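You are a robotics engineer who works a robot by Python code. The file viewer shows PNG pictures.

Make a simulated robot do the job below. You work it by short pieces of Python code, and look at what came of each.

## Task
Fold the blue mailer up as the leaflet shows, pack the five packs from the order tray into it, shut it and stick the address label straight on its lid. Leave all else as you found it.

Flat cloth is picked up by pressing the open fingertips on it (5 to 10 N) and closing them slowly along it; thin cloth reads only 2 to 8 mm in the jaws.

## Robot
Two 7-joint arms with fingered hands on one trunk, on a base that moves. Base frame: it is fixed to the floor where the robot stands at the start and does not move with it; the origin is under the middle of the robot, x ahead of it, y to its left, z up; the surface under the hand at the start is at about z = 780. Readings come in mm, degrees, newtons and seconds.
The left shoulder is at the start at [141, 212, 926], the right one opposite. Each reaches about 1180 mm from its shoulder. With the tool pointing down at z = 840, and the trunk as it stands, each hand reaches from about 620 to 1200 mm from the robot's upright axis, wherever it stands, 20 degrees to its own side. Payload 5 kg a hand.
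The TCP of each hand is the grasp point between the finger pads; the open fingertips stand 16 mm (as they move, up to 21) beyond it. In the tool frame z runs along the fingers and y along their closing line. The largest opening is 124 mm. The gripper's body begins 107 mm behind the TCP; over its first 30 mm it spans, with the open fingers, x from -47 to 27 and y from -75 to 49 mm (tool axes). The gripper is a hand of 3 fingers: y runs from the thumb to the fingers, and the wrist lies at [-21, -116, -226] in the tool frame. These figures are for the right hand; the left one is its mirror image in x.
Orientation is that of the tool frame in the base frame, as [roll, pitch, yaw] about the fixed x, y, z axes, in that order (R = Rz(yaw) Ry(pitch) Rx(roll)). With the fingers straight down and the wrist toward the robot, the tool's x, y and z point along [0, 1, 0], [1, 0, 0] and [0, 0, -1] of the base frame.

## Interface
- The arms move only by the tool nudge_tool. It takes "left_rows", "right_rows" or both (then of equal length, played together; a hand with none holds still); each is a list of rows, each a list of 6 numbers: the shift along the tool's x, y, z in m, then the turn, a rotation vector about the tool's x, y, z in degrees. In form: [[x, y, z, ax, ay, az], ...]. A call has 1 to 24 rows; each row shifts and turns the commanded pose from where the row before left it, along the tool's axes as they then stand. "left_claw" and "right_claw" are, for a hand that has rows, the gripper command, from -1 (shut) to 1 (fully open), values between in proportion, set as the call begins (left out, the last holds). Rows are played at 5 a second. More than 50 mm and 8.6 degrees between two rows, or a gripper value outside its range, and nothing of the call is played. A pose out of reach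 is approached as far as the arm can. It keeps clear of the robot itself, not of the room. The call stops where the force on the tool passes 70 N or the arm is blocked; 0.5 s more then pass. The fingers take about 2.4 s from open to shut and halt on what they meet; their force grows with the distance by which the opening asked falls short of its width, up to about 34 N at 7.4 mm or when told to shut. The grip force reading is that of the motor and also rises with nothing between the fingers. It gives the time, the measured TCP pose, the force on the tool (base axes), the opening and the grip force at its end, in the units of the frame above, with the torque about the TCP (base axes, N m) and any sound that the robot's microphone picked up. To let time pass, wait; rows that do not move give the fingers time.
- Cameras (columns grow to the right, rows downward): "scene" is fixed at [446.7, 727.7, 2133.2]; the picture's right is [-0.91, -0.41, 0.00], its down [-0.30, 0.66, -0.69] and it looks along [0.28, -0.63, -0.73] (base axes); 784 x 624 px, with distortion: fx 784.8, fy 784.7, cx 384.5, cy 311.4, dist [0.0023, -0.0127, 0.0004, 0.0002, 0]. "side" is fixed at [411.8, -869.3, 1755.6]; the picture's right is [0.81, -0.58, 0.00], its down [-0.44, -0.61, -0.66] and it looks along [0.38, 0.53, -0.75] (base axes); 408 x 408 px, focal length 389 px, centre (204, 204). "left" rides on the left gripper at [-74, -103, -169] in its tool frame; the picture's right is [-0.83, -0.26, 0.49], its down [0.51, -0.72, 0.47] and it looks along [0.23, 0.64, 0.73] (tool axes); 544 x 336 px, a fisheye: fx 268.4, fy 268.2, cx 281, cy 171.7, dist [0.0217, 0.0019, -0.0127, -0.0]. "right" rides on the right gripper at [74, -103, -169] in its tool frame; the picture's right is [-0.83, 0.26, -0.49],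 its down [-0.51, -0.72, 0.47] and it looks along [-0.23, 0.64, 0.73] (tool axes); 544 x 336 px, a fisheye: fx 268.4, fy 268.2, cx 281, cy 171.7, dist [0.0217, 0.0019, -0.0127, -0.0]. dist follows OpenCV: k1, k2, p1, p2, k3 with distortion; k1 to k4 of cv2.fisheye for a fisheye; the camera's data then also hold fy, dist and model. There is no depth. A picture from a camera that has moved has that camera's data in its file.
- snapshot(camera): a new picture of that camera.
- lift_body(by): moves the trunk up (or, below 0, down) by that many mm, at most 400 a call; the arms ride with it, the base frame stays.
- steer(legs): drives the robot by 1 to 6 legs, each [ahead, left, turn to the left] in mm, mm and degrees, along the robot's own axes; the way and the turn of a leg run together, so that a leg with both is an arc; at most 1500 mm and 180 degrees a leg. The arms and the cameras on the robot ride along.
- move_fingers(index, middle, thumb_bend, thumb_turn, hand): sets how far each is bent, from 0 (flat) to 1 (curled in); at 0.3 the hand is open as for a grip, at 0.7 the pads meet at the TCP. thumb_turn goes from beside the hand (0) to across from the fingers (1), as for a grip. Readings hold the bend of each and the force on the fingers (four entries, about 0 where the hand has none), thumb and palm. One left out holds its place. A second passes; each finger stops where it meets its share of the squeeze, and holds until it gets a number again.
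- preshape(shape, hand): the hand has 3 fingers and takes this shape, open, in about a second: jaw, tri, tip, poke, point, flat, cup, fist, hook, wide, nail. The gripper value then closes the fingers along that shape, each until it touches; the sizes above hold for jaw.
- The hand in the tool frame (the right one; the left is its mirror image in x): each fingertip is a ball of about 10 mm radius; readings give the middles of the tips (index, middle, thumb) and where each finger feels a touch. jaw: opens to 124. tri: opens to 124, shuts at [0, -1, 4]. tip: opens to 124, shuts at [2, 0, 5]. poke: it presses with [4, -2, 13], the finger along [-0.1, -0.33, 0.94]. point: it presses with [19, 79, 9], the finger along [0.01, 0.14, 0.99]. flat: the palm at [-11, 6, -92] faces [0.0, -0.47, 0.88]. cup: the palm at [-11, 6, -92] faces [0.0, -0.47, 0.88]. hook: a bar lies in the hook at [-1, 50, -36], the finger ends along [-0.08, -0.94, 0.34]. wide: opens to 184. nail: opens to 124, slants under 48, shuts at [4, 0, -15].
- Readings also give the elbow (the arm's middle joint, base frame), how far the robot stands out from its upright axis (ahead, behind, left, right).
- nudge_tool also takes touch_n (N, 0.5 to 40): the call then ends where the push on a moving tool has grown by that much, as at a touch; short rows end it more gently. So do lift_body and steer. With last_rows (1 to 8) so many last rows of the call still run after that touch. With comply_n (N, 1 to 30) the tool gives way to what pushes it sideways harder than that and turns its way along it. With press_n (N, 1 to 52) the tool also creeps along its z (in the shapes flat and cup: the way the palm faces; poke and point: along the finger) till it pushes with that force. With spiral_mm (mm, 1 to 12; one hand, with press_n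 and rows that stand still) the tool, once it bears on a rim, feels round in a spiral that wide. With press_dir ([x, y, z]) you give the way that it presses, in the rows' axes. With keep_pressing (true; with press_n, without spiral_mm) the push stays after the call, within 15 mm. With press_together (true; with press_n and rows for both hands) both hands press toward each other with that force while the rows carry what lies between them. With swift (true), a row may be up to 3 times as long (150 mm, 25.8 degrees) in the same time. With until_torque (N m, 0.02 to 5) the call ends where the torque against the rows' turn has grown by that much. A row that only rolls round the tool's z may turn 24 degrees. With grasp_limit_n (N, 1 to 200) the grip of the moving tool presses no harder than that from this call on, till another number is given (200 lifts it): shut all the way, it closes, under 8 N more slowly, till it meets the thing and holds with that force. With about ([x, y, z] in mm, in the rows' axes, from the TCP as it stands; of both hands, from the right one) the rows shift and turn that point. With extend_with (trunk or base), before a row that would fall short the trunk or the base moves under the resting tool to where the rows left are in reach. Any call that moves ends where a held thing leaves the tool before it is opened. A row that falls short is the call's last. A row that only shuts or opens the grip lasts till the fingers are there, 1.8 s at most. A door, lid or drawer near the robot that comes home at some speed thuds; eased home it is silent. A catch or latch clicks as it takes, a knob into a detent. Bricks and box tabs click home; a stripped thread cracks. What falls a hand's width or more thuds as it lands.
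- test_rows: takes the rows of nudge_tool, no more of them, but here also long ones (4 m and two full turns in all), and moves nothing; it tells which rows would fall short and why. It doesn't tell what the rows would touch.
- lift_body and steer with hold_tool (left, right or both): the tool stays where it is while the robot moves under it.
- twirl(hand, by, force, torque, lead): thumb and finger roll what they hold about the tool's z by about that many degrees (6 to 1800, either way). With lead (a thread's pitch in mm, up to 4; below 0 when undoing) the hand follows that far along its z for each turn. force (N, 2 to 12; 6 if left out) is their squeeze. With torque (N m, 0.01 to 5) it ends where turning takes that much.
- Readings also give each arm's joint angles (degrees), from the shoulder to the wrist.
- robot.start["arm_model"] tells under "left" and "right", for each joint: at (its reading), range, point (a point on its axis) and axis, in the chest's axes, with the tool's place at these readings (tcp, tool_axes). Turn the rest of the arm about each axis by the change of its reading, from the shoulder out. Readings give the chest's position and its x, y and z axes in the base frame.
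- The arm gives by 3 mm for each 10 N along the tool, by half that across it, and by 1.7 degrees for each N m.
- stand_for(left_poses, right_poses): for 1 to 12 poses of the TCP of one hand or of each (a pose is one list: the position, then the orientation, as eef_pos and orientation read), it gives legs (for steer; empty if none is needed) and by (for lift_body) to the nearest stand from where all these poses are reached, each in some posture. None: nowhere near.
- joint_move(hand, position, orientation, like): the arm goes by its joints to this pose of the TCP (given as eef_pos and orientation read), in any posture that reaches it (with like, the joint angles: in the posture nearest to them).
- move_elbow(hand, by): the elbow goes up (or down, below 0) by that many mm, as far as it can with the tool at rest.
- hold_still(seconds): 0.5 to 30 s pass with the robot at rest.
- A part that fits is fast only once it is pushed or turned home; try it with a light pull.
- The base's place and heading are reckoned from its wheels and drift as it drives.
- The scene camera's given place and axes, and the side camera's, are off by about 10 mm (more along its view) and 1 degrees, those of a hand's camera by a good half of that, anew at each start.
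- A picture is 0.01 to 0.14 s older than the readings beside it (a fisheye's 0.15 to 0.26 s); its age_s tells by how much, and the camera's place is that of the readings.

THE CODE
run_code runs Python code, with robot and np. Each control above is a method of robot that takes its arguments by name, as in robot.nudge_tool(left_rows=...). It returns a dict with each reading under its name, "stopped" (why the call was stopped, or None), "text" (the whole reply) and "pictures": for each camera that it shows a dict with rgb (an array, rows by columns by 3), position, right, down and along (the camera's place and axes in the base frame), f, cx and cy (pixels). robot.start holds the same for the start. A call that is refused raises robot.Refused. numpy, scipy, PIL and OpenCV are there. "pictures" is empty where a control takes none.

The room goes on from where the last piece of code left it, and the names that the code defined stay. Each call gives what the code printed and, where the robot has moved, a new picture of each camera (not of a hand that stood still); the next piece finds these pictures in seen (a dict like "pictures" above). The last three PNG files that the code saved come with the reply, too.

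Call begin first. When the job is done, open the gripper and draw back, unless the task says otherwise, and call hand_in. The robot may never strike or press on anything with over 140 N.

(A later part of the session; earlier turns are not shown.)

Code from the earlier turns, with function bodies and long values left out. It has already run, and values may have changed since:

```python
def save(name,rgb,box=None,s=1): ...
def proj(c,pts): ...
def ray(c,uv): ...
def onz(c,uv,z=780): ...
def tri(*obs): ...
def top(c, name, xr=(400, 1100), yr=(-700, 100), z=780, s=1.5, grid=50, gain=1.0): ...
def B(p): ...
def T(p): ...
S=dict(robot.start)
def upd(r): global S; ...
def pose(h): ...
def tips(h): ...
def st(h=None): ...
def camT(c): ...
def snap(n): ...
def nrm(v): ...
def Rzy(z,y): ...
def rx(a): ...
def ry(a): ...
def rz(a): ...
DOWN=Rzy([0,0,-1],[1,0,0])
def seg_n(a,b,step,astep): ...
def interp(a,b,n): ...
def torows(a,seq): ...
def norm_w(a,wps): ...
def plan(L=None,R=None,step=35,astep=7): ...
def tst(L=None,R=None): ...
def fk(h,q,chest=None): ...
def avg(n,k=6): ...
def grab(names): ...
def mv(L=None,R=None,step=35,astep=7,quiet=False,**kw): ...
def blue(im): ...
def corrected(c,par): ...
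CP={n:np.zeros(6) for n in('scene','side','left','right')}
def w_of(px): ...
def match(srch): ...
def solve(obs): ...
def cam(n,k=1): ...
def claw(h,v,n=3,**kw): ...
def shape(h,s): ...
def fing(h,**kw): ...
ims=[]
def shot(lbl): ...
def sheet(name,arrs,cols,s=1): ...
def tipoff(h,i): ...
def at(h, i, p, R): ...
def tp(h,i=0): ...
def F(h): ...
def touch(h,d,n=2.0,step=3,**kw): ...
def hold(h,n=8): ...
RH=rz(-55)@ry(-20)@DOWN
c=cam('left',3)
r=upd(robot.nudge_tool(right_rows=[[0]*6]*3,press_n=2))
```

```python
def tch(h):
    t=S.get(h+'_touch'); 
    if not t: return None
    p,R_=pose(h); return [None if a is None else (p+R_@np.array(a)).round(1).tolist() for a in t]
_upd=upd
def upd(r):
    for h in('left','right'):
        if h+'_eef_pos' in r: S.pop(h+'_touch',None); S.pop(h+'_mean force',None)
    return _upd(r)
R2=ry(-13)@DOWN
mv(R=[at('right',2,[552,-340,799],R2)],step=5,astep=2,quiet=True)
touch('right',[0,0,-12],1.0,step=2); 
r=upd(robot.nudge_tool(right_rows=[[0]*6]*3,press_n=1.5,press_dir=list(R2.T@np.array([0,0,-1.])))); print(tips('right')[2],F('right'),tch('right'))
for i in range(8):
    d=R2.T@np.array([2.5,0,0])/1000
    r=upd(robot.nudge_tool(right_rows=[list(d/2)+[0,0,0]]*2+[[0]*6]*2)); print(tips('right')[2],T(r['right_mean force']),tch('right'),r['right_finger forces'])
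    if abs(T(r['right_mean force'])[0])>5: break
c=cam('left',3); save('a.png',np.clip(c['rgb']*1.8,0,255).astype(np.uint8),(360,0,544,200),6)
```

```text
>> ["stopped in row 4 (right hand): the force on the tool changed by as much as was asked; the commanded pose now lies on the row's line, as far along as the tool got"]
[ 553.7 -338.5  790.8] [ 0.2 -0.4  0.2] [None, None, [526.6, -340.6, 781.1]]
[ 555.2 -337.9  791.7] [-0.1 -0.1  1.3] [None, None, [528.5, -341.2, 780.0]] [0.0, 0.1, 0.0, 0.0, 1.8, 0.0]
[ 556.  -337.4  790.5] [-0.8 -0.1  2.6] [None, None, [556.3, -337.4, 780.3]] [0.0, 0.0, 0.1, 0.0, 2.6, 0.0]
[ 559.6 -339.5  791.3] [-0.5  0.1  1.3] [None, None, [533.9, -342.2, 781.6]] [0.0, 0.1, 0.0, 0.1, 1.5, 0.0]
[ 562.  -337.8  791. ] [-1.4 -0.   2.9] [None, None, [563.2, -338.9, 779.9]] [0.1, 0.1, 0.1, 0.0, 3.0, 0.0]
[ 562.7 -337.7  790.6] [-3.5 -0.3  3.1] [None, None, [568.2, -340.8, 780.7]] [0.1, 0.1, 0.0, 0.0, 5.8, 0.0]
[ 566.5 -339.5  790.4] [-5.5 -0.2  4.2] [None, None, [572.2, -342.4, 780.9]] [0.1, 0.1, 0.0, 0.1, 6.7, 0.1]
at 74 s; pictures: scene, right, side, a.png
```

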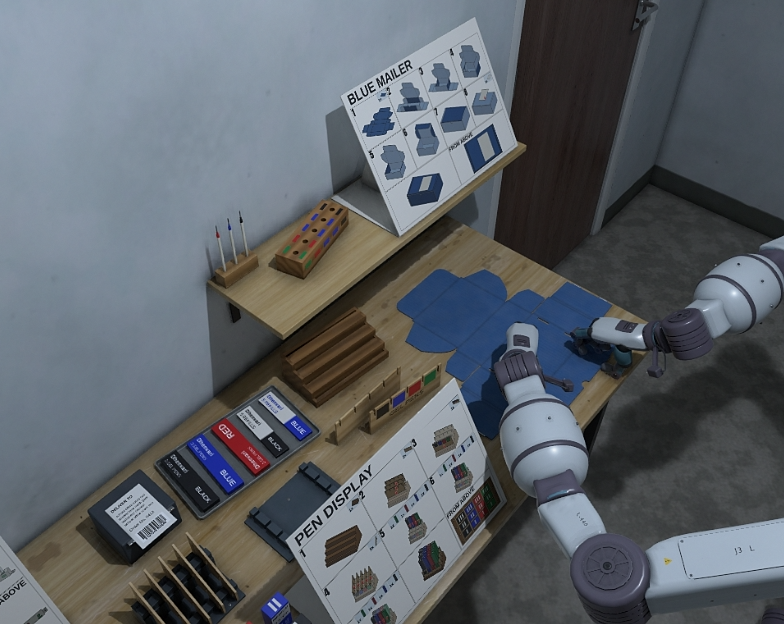

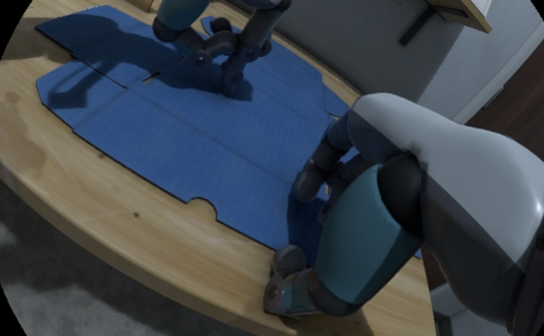

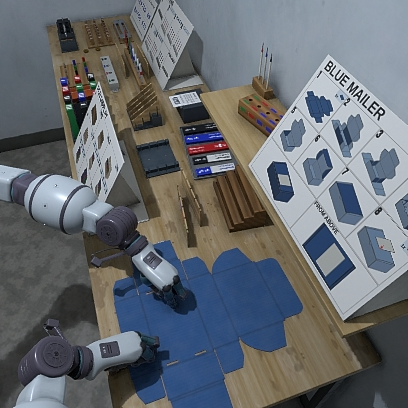

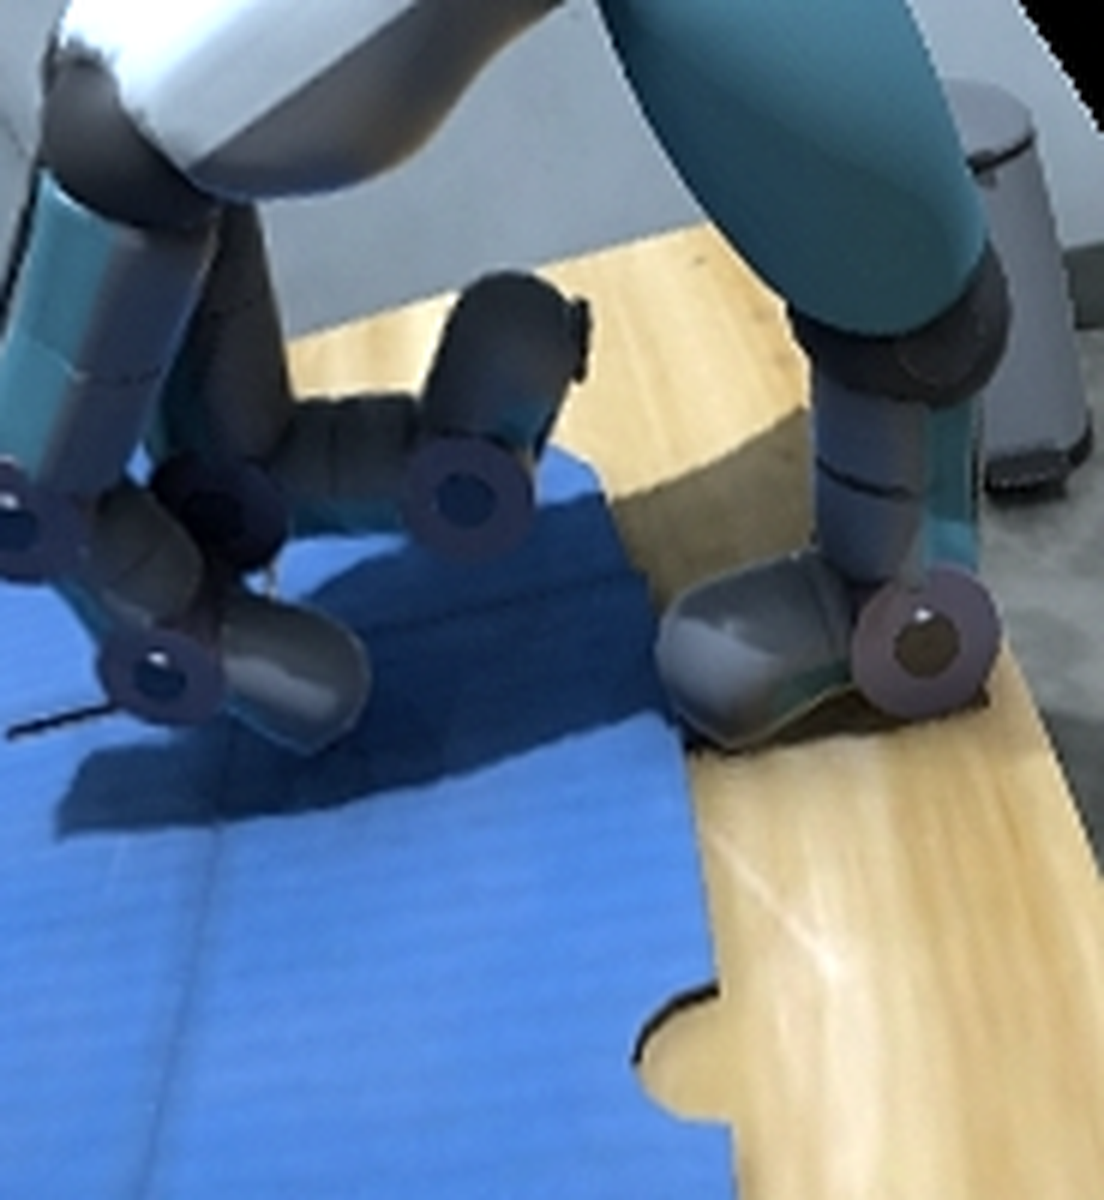

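```python
def rel(h,d,n=2,rest=2,**kw):
    R_=pose(h)[1]; dd=R_.T@np.array(d,float)/1000/n
    return upd(robot.nudge_tool(**{h+'_rows':[[float(x) for x in dd]+[0,0,0]]*n+[[0]*6]*rest},**kw))
def MF(h): return T(S[h+'_mean force']) if h+'_mean force' in S else F(h)
def bright(c,g=1.6): return np.clip(c['rgb'].astype(float)*g,0,255).astype(np.uint8)
hold('left',15); print(tp('left'),MF('left'))
for d in([1,0,1],[0.7,0,1.5],[0.5,0,2],[0.5,0,3]):
    r=rel('right',d); print(tips('right')[2],MF('right'),tch('right'),r['right_finger forces'])
c=cam('left',3); save('a.png',bright(c),(360,0,544,200),6)
```

```text
[ 724.  -233.2  790.6] [ 0.9  0.4 12.1]
[ 565.2 -338.7  790.7] [-6.  -1.6  1.5] [None, None, [573.9, -343.9, 781.7]] [0.0, 0.1, 0.0, 0.0, 7.2, 0.0]
[ 567.1 -340.2  791.8] [-4.5 -1.8 -0.7] [None, None, [576.2, -345.1, 782.0]] [0.0, 0.0, 0.0, 0.0, 5.0, 0.0]
[ 567.9 -338.8  793.2] [-4.7 -1.2 -0.1] [None, None, [578.0, -344.3, 783.5]] [0.1, 0.0, 0.1, 0.0, 4.6, 0.1]
[ 571.9 -337.3  798.8] [ 0.   0.2 -0.2] None [0.0, 0.0, 0.1, 0.1, 0.0, 0.1]
at 79 s; pictures: scene, right, side, a.png
```

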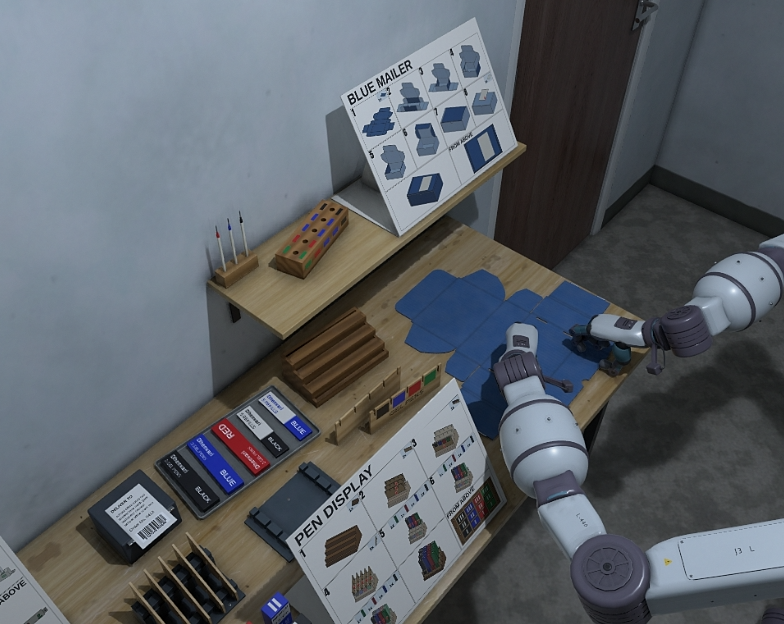

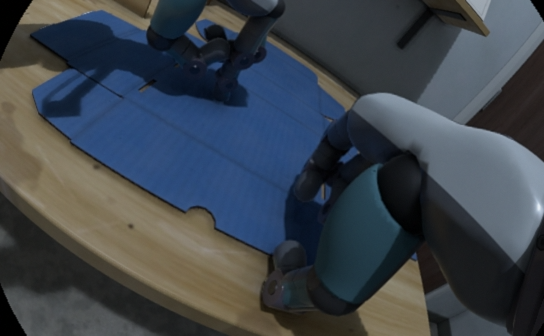

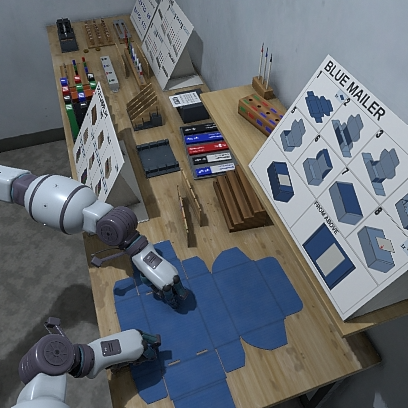

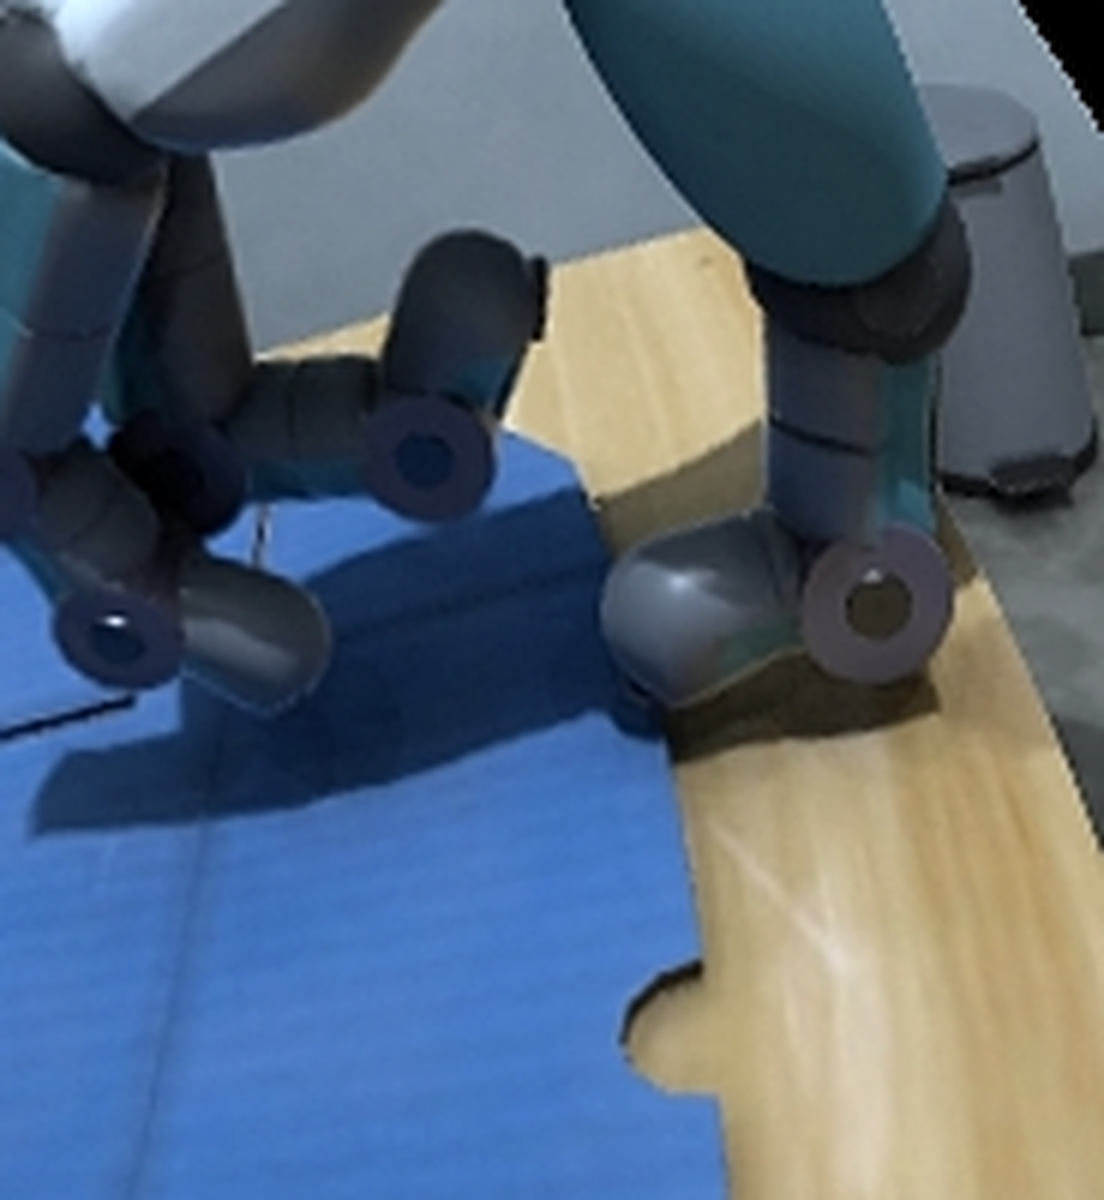

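```python
mv(R=[at('right',2,[550,-325,806],ry(-5)@DOWN)],step=10,astep=3,quiet=True)
fing('right',index=0.9); print(S['right_fingertips'],S['right_bend'])
R2=ry(4)@DOWN
mv(R=[at('right',2,[552,-325,800],R2)],step=5,astep=3,quiet=True)
touch('right',[0,0,-12],1.0,step=2); 
def pressdown(h,n,k=3,**kw):
    return upd(robot.nudge_tool(**{h+'_rows':[[0]*6]*k},press_n=n,press_dir=[float(x) for x in pose(h)[1].T@np.array([0,0,-1.])],**kw))
pressdown('right',3); print(tips('right')[2],MF('right'),tch('right'))
for i in range(8):
    r=rel('right',[2.5,0,0]); print(tips('right')[2],MF('right'),tch('right'),r['right_finger forces'])
    if abs(MF('right')[0])>5.5: break
c=cam('left',3); save('a.png',bright(c),(360,0,544,200),6)
```

```text
[[8.6, -8.2, -37.6], [-13.2, -4.3, -55.9], [3.1, -31.2, -15.5]] [0.85, 0.93, 0.5, 1.0]
  >> ["stopped in row 6 (right hand): the force on the tool changed by as much as was asked; the commanded pose now lies on the row's line, as far along as the tool got"]
[ 552.2 -325.3  791.6] [-0.9  0.   3. ] [None, None, [559.8, -329.9, 779.7]]
[ 553.7 -325.4  791.6] [-1.   0.   3.1] [None, None, [561.8, -329.0, 779.6]] [0.1, 0.0, 0.0, 0.1, 3.1, 0.0]
[ 557.  -326.1  792.3] [-1.1 -0.2  3.1] [None, None, [565.0, -330.0, 780.6]] [0.0, 0.0, 0.0, 0.0, 2.9, 0.0]
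[ 558.7 -325.5  790.4] [-1.2 -0.   2.8] [None, None, [566.3, -329.7, 778.1]] [0.0, 0.1, 0.0, 0.0, 3.0, 0.0]
[ 560.4 -324.9  792. ] [-1.   0.2  3.3] [None, None, [568.0, -329.4, 780.6]] [0.0, 0.0, 0.1, 0.0, 3.0, 0.0]
[ 563.1 -324.3  791. ] [-1.5 -0.   3.2] [None, None, [571.1, -329.2, 779.1]] [0.1, 0.0, 0.0, 0.0, 3.1, 0.1]
[ 567.5 -324.2  790.9] [-1.5  0.   3.4] [None, None, [575.9, -328.9, 779.2]] [0.0, 0.1, 0.0, 0.0, 3.1, 0.1]
[ 569.  -324.6  792.3] [-1.  -0.3  2.9] [None, None, [577.5, -329.4, 780.4]] [0.0, 0.0, 0.1, 0.1, 3.2, 0.0]
[ 572.  -324.9  789.9] [-1.6  0.3  3.4] [None, None, [578.6, -328.3, 779.9]] [0.0, 0.0, 0.0, 0.0, 3.6, 0.0]
at 94 s; pictures: scene, right, side, a.png
```

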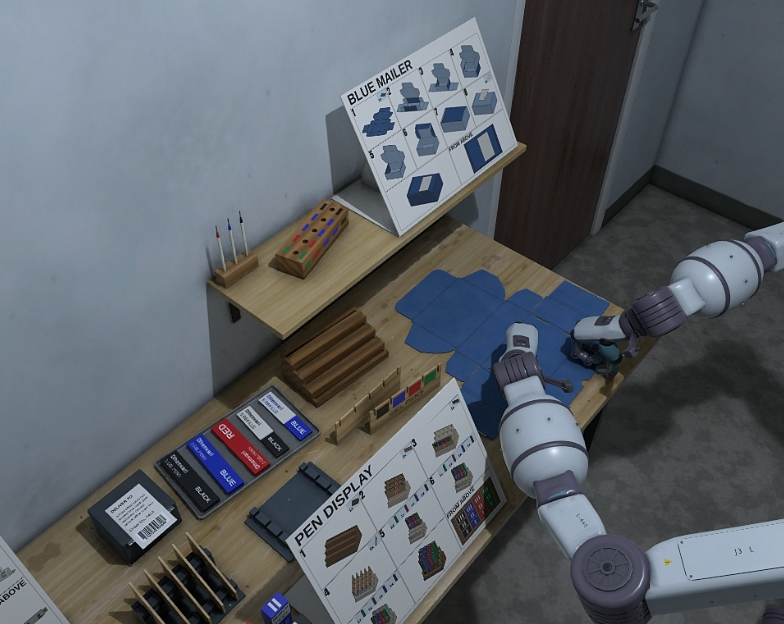

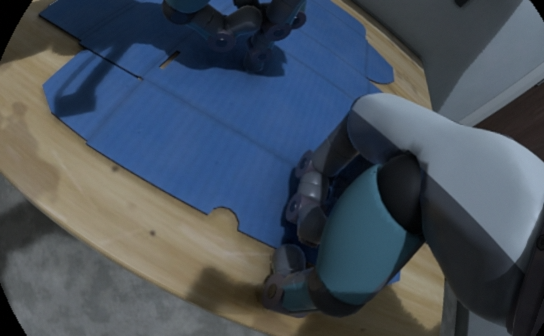

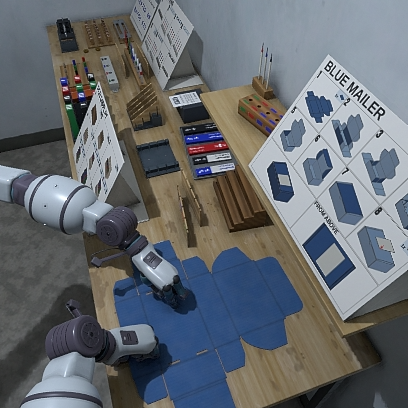

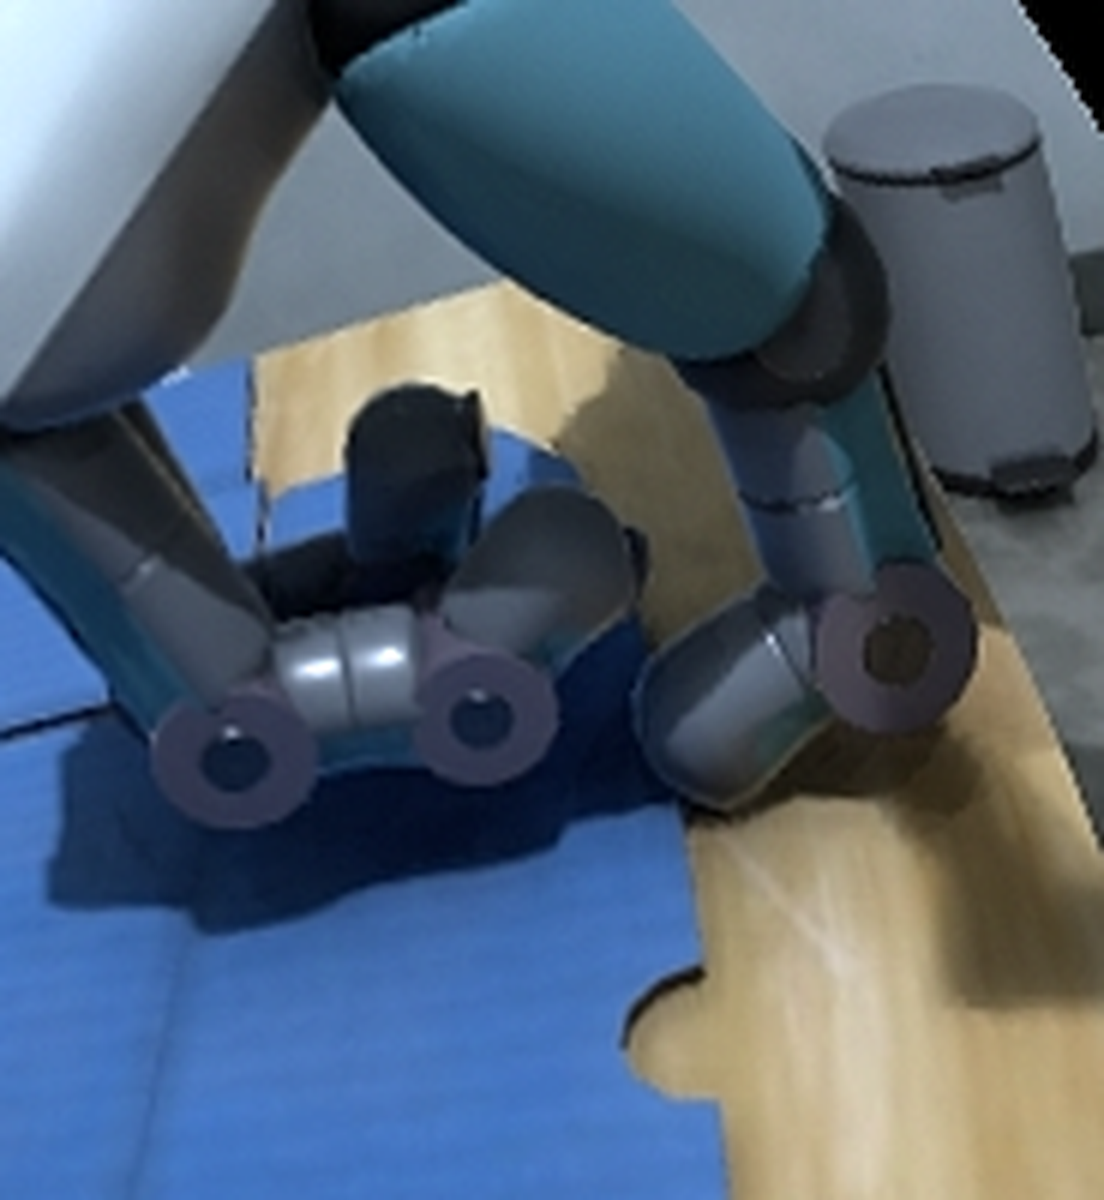

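```python
for i in range(4):
    r=rel('right',[1.5,0,0]); print(tips('right')[2],MF('right'),tch('right'),r['right_finger forces'])
    if abs(MF('right')[0])>6: break
c=cam('left',3); save('a.png',bright(c),(400,60,544,200),8)
c=cam('right',3); save('b.png',bright(c),(190,170,360,336),6)
```

```text
[ 571.5 -325.6  792.3] [-3.1 -0.2  3.7] [None, None, [579.1, -326.9, 780.3]] [0.0, 0.0, 0.1, 0.0, 5.9, 0.0]
[ 571.3 -326.   793. ] [-5.1 -0.5  4.1] [None, None, [578.2, -327.7, 781.7]] [0.0, 0.0, 0.1, 0.1, 6.9, 0.0]
[ 571.3 -324.9  793.7] [-7.1 -0.9  4.3] [None, None, [577.6, -327.2, 783.3]] [0.0, 0.0, 0.0, 0.0, 8.6, 0.0]
at 97 s; pictures: scene, side, a.png, b.png
```

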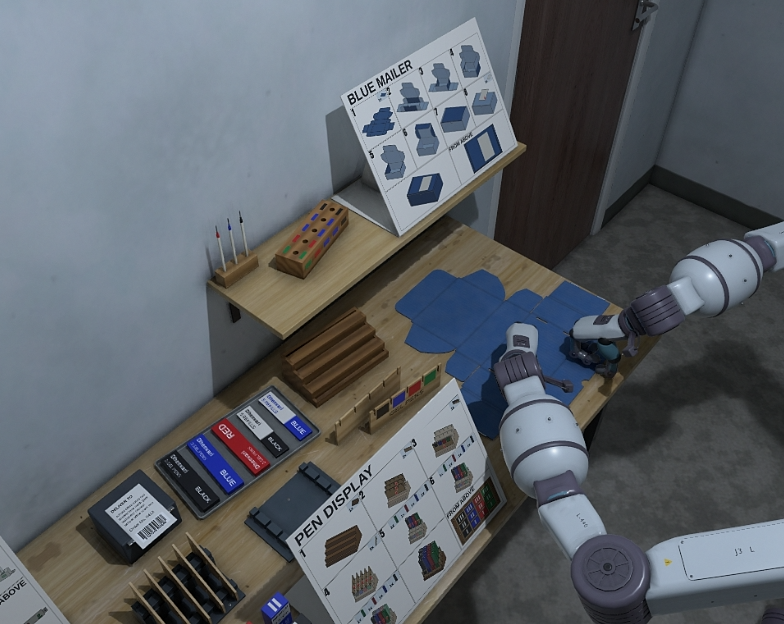

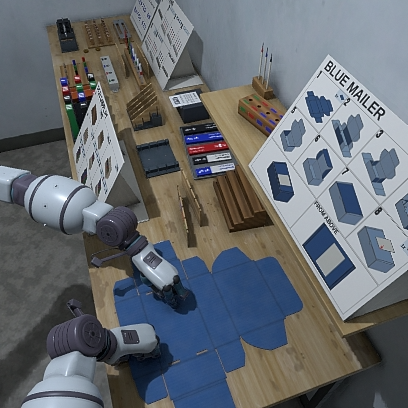

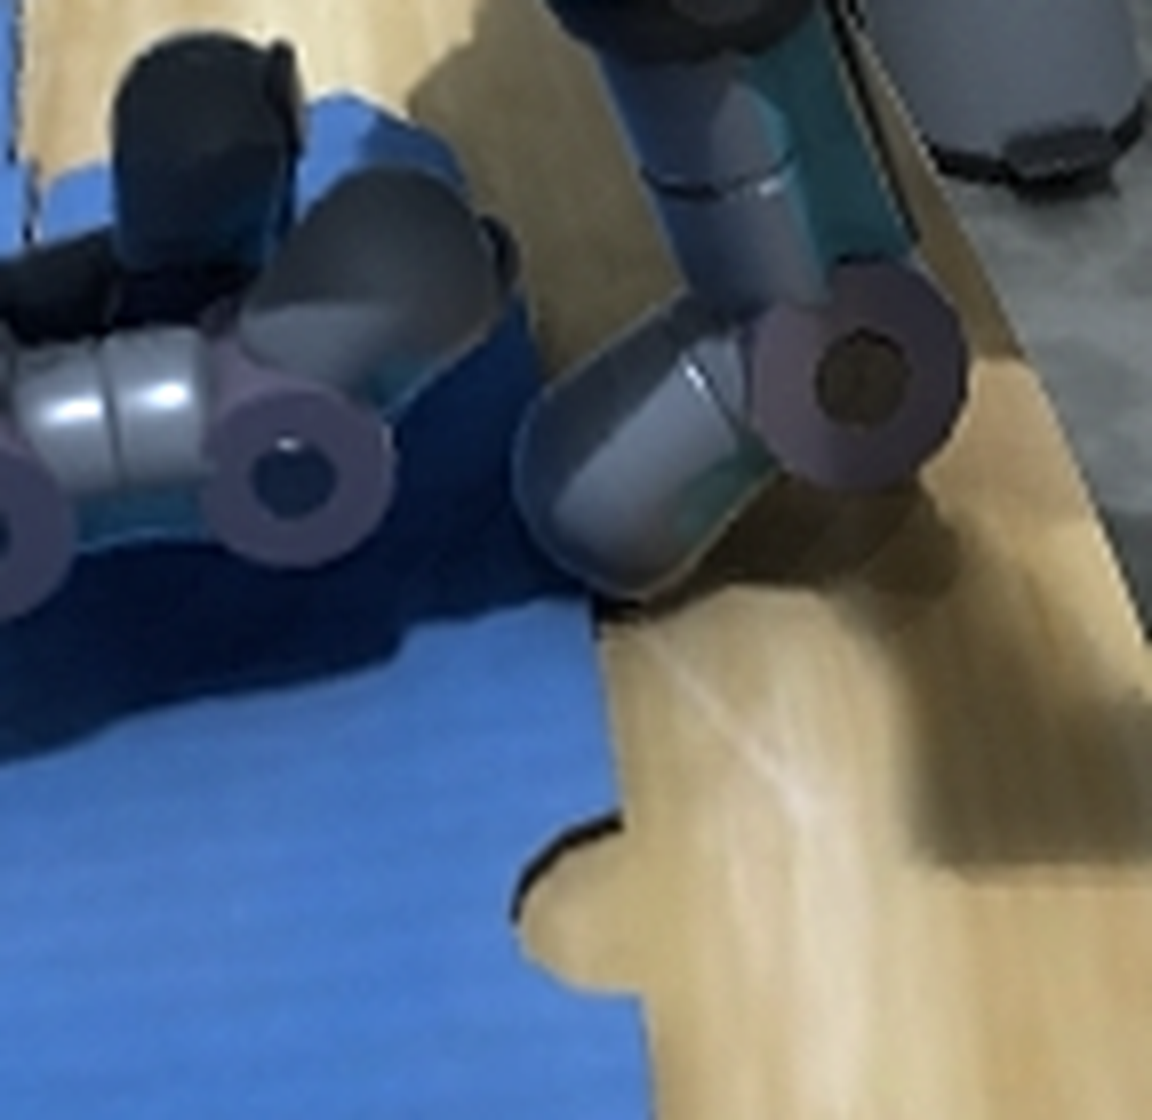

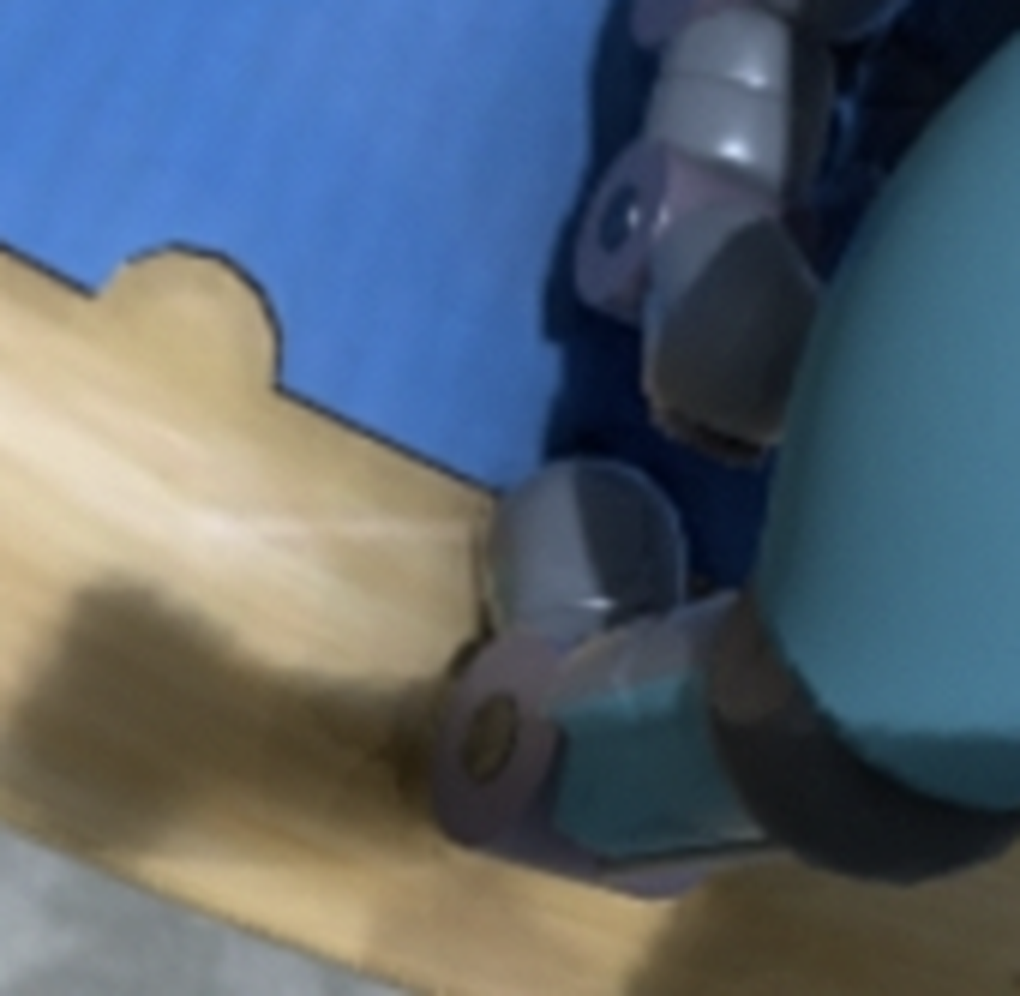

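```python
for d in([0,0,1.5],[0,0,1.5],[0.2,0,2],[0.3,0,2],[0.4,0,3]):
    r=rel('right',d); print(tips('right')[2],MF('right'),tch('right'),r['right_finger forces'])
c=cam('left',3); save('a.png',bright(c),(400,60,544,200),7)
```

```text
[ 571.4 -324.7  793.8] [-6.9 -1.2  1.7] [None, None, [576.7, -327.3, 783.1]] [0.0, 0.1, 0.0, 0.0, 7.9, 0.0]
[ 571.5 -324.9  793.1] [-4.9 -0.3 -0.6] [None, None, [577.7, -328.1, 783.0]] [0.0, 0.0, 0.0, 0.1, 4.7, 0.0]
[ 571.2 -325.9  792.9] [-4.3 -0.1 -1.1] [None, None, [578.0, -329.4, 782.1]] [0.1, 0.1, 0.0, 0.1, 4.4, 0.1]
[ 572.8 -326.4  796.3] [-4.3  0.2 -0.9] [None, None, [579.8, -330.1, 785.6]] [0.1, 0.0, 0.0, 0.0, 4.3, 0.0]
[ 572.5 -326.1  798.1] [-4.8 -0.7 -1.5] [None, None, [578.4, -330.5, 786.5]] [0.0, 0.1, 0.0, 0.0, 4.8, 0.1]
at 101 s; pictures: scene, right, side, a.png
```

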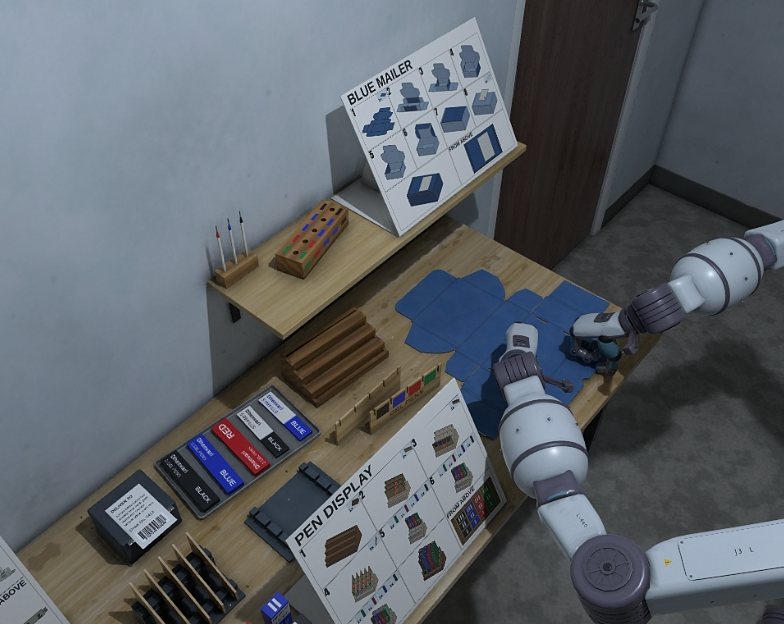

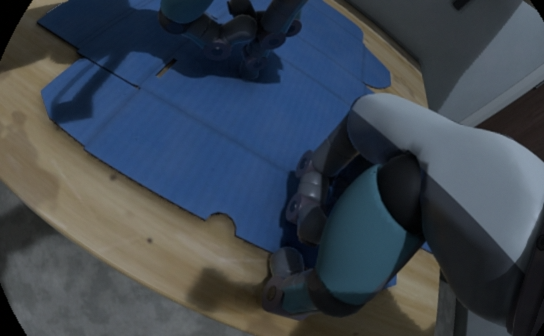

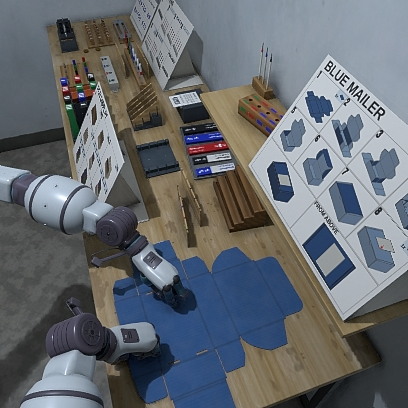

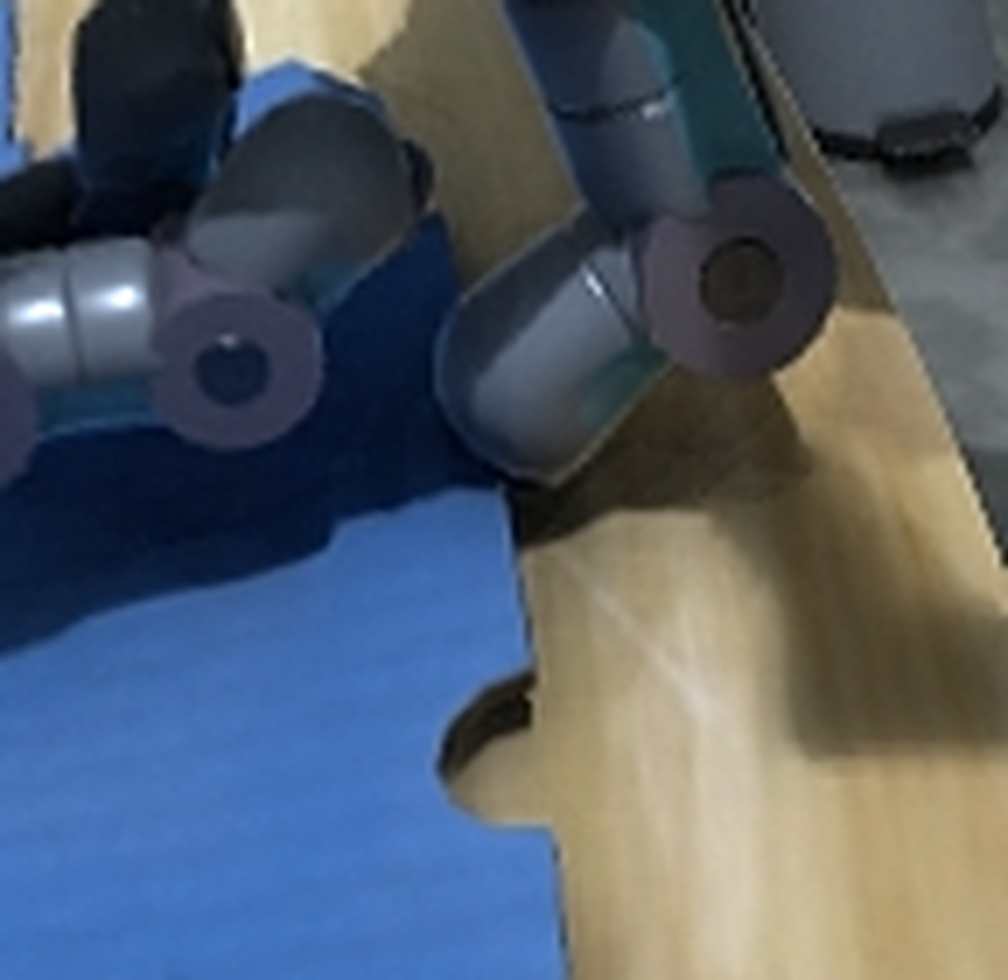

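```python
th=4.5; Rr=70.5
def arcd(t0,t1,r): 
    a,b=np.radians([t0,t1]); return np.array([r*(np.cos(a)-np.cos(b)),0,r*(np.sin(b)-np.sin(a))])
for t1 in(10,16,22,29,36,44,52):
    a=np.radians(th); rad=np.array([-np.cos(a),0,np.sin(a)]); fr=MF('right')@rad
    d=arcd(th,t1,Rr)-rad*np.clip((3.5-fr)*0.5,-1,1)
    r=rel('right',d,n=3,rest=3); th=t1
    a=np.radians(th); f=MF('right')
    print(th,tips('right')[2],f,'rad %.1f tan %.2f'%(f@[-np.cos(a),0,np.sin(a)],f@[np.sin(a),0,np.cos(a)]),tch('right'),MF('left'))
    if tch('right') is None: break
```

```text
10 [ 576.6 -325.7  807.7] [-0.5 -0.4 -0.1] rad 0.5 tan -0.21 None [ 1.9  1.  16.4]
at 102 s; pictures: scene, right, side
```

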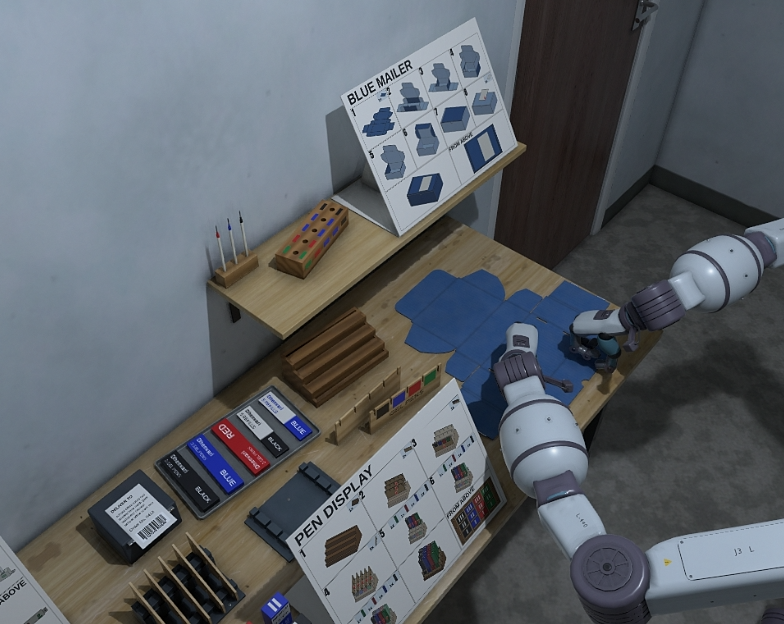

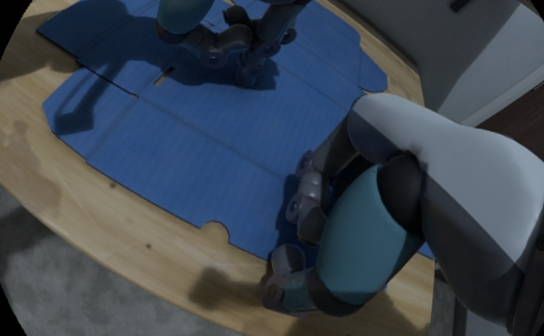

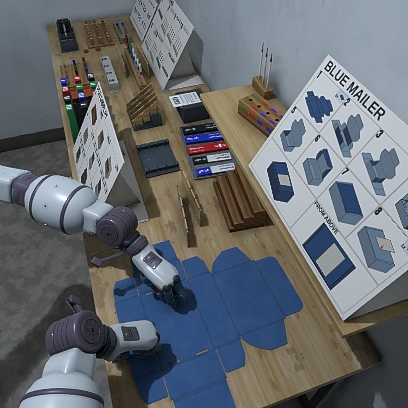

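```python
c=cam('left',3); save('a.png',bright(c),(400,60,544,336),4)
c=cam('right',3); save('b.png',bright(c),(20,80,330,320),4)
top(cam('side',2),'c.png',(500,1100),(-580,40),782,1.6,gain=1.2)
```

```text
at 102 s; pictures: a.png, b.png, c.png
```

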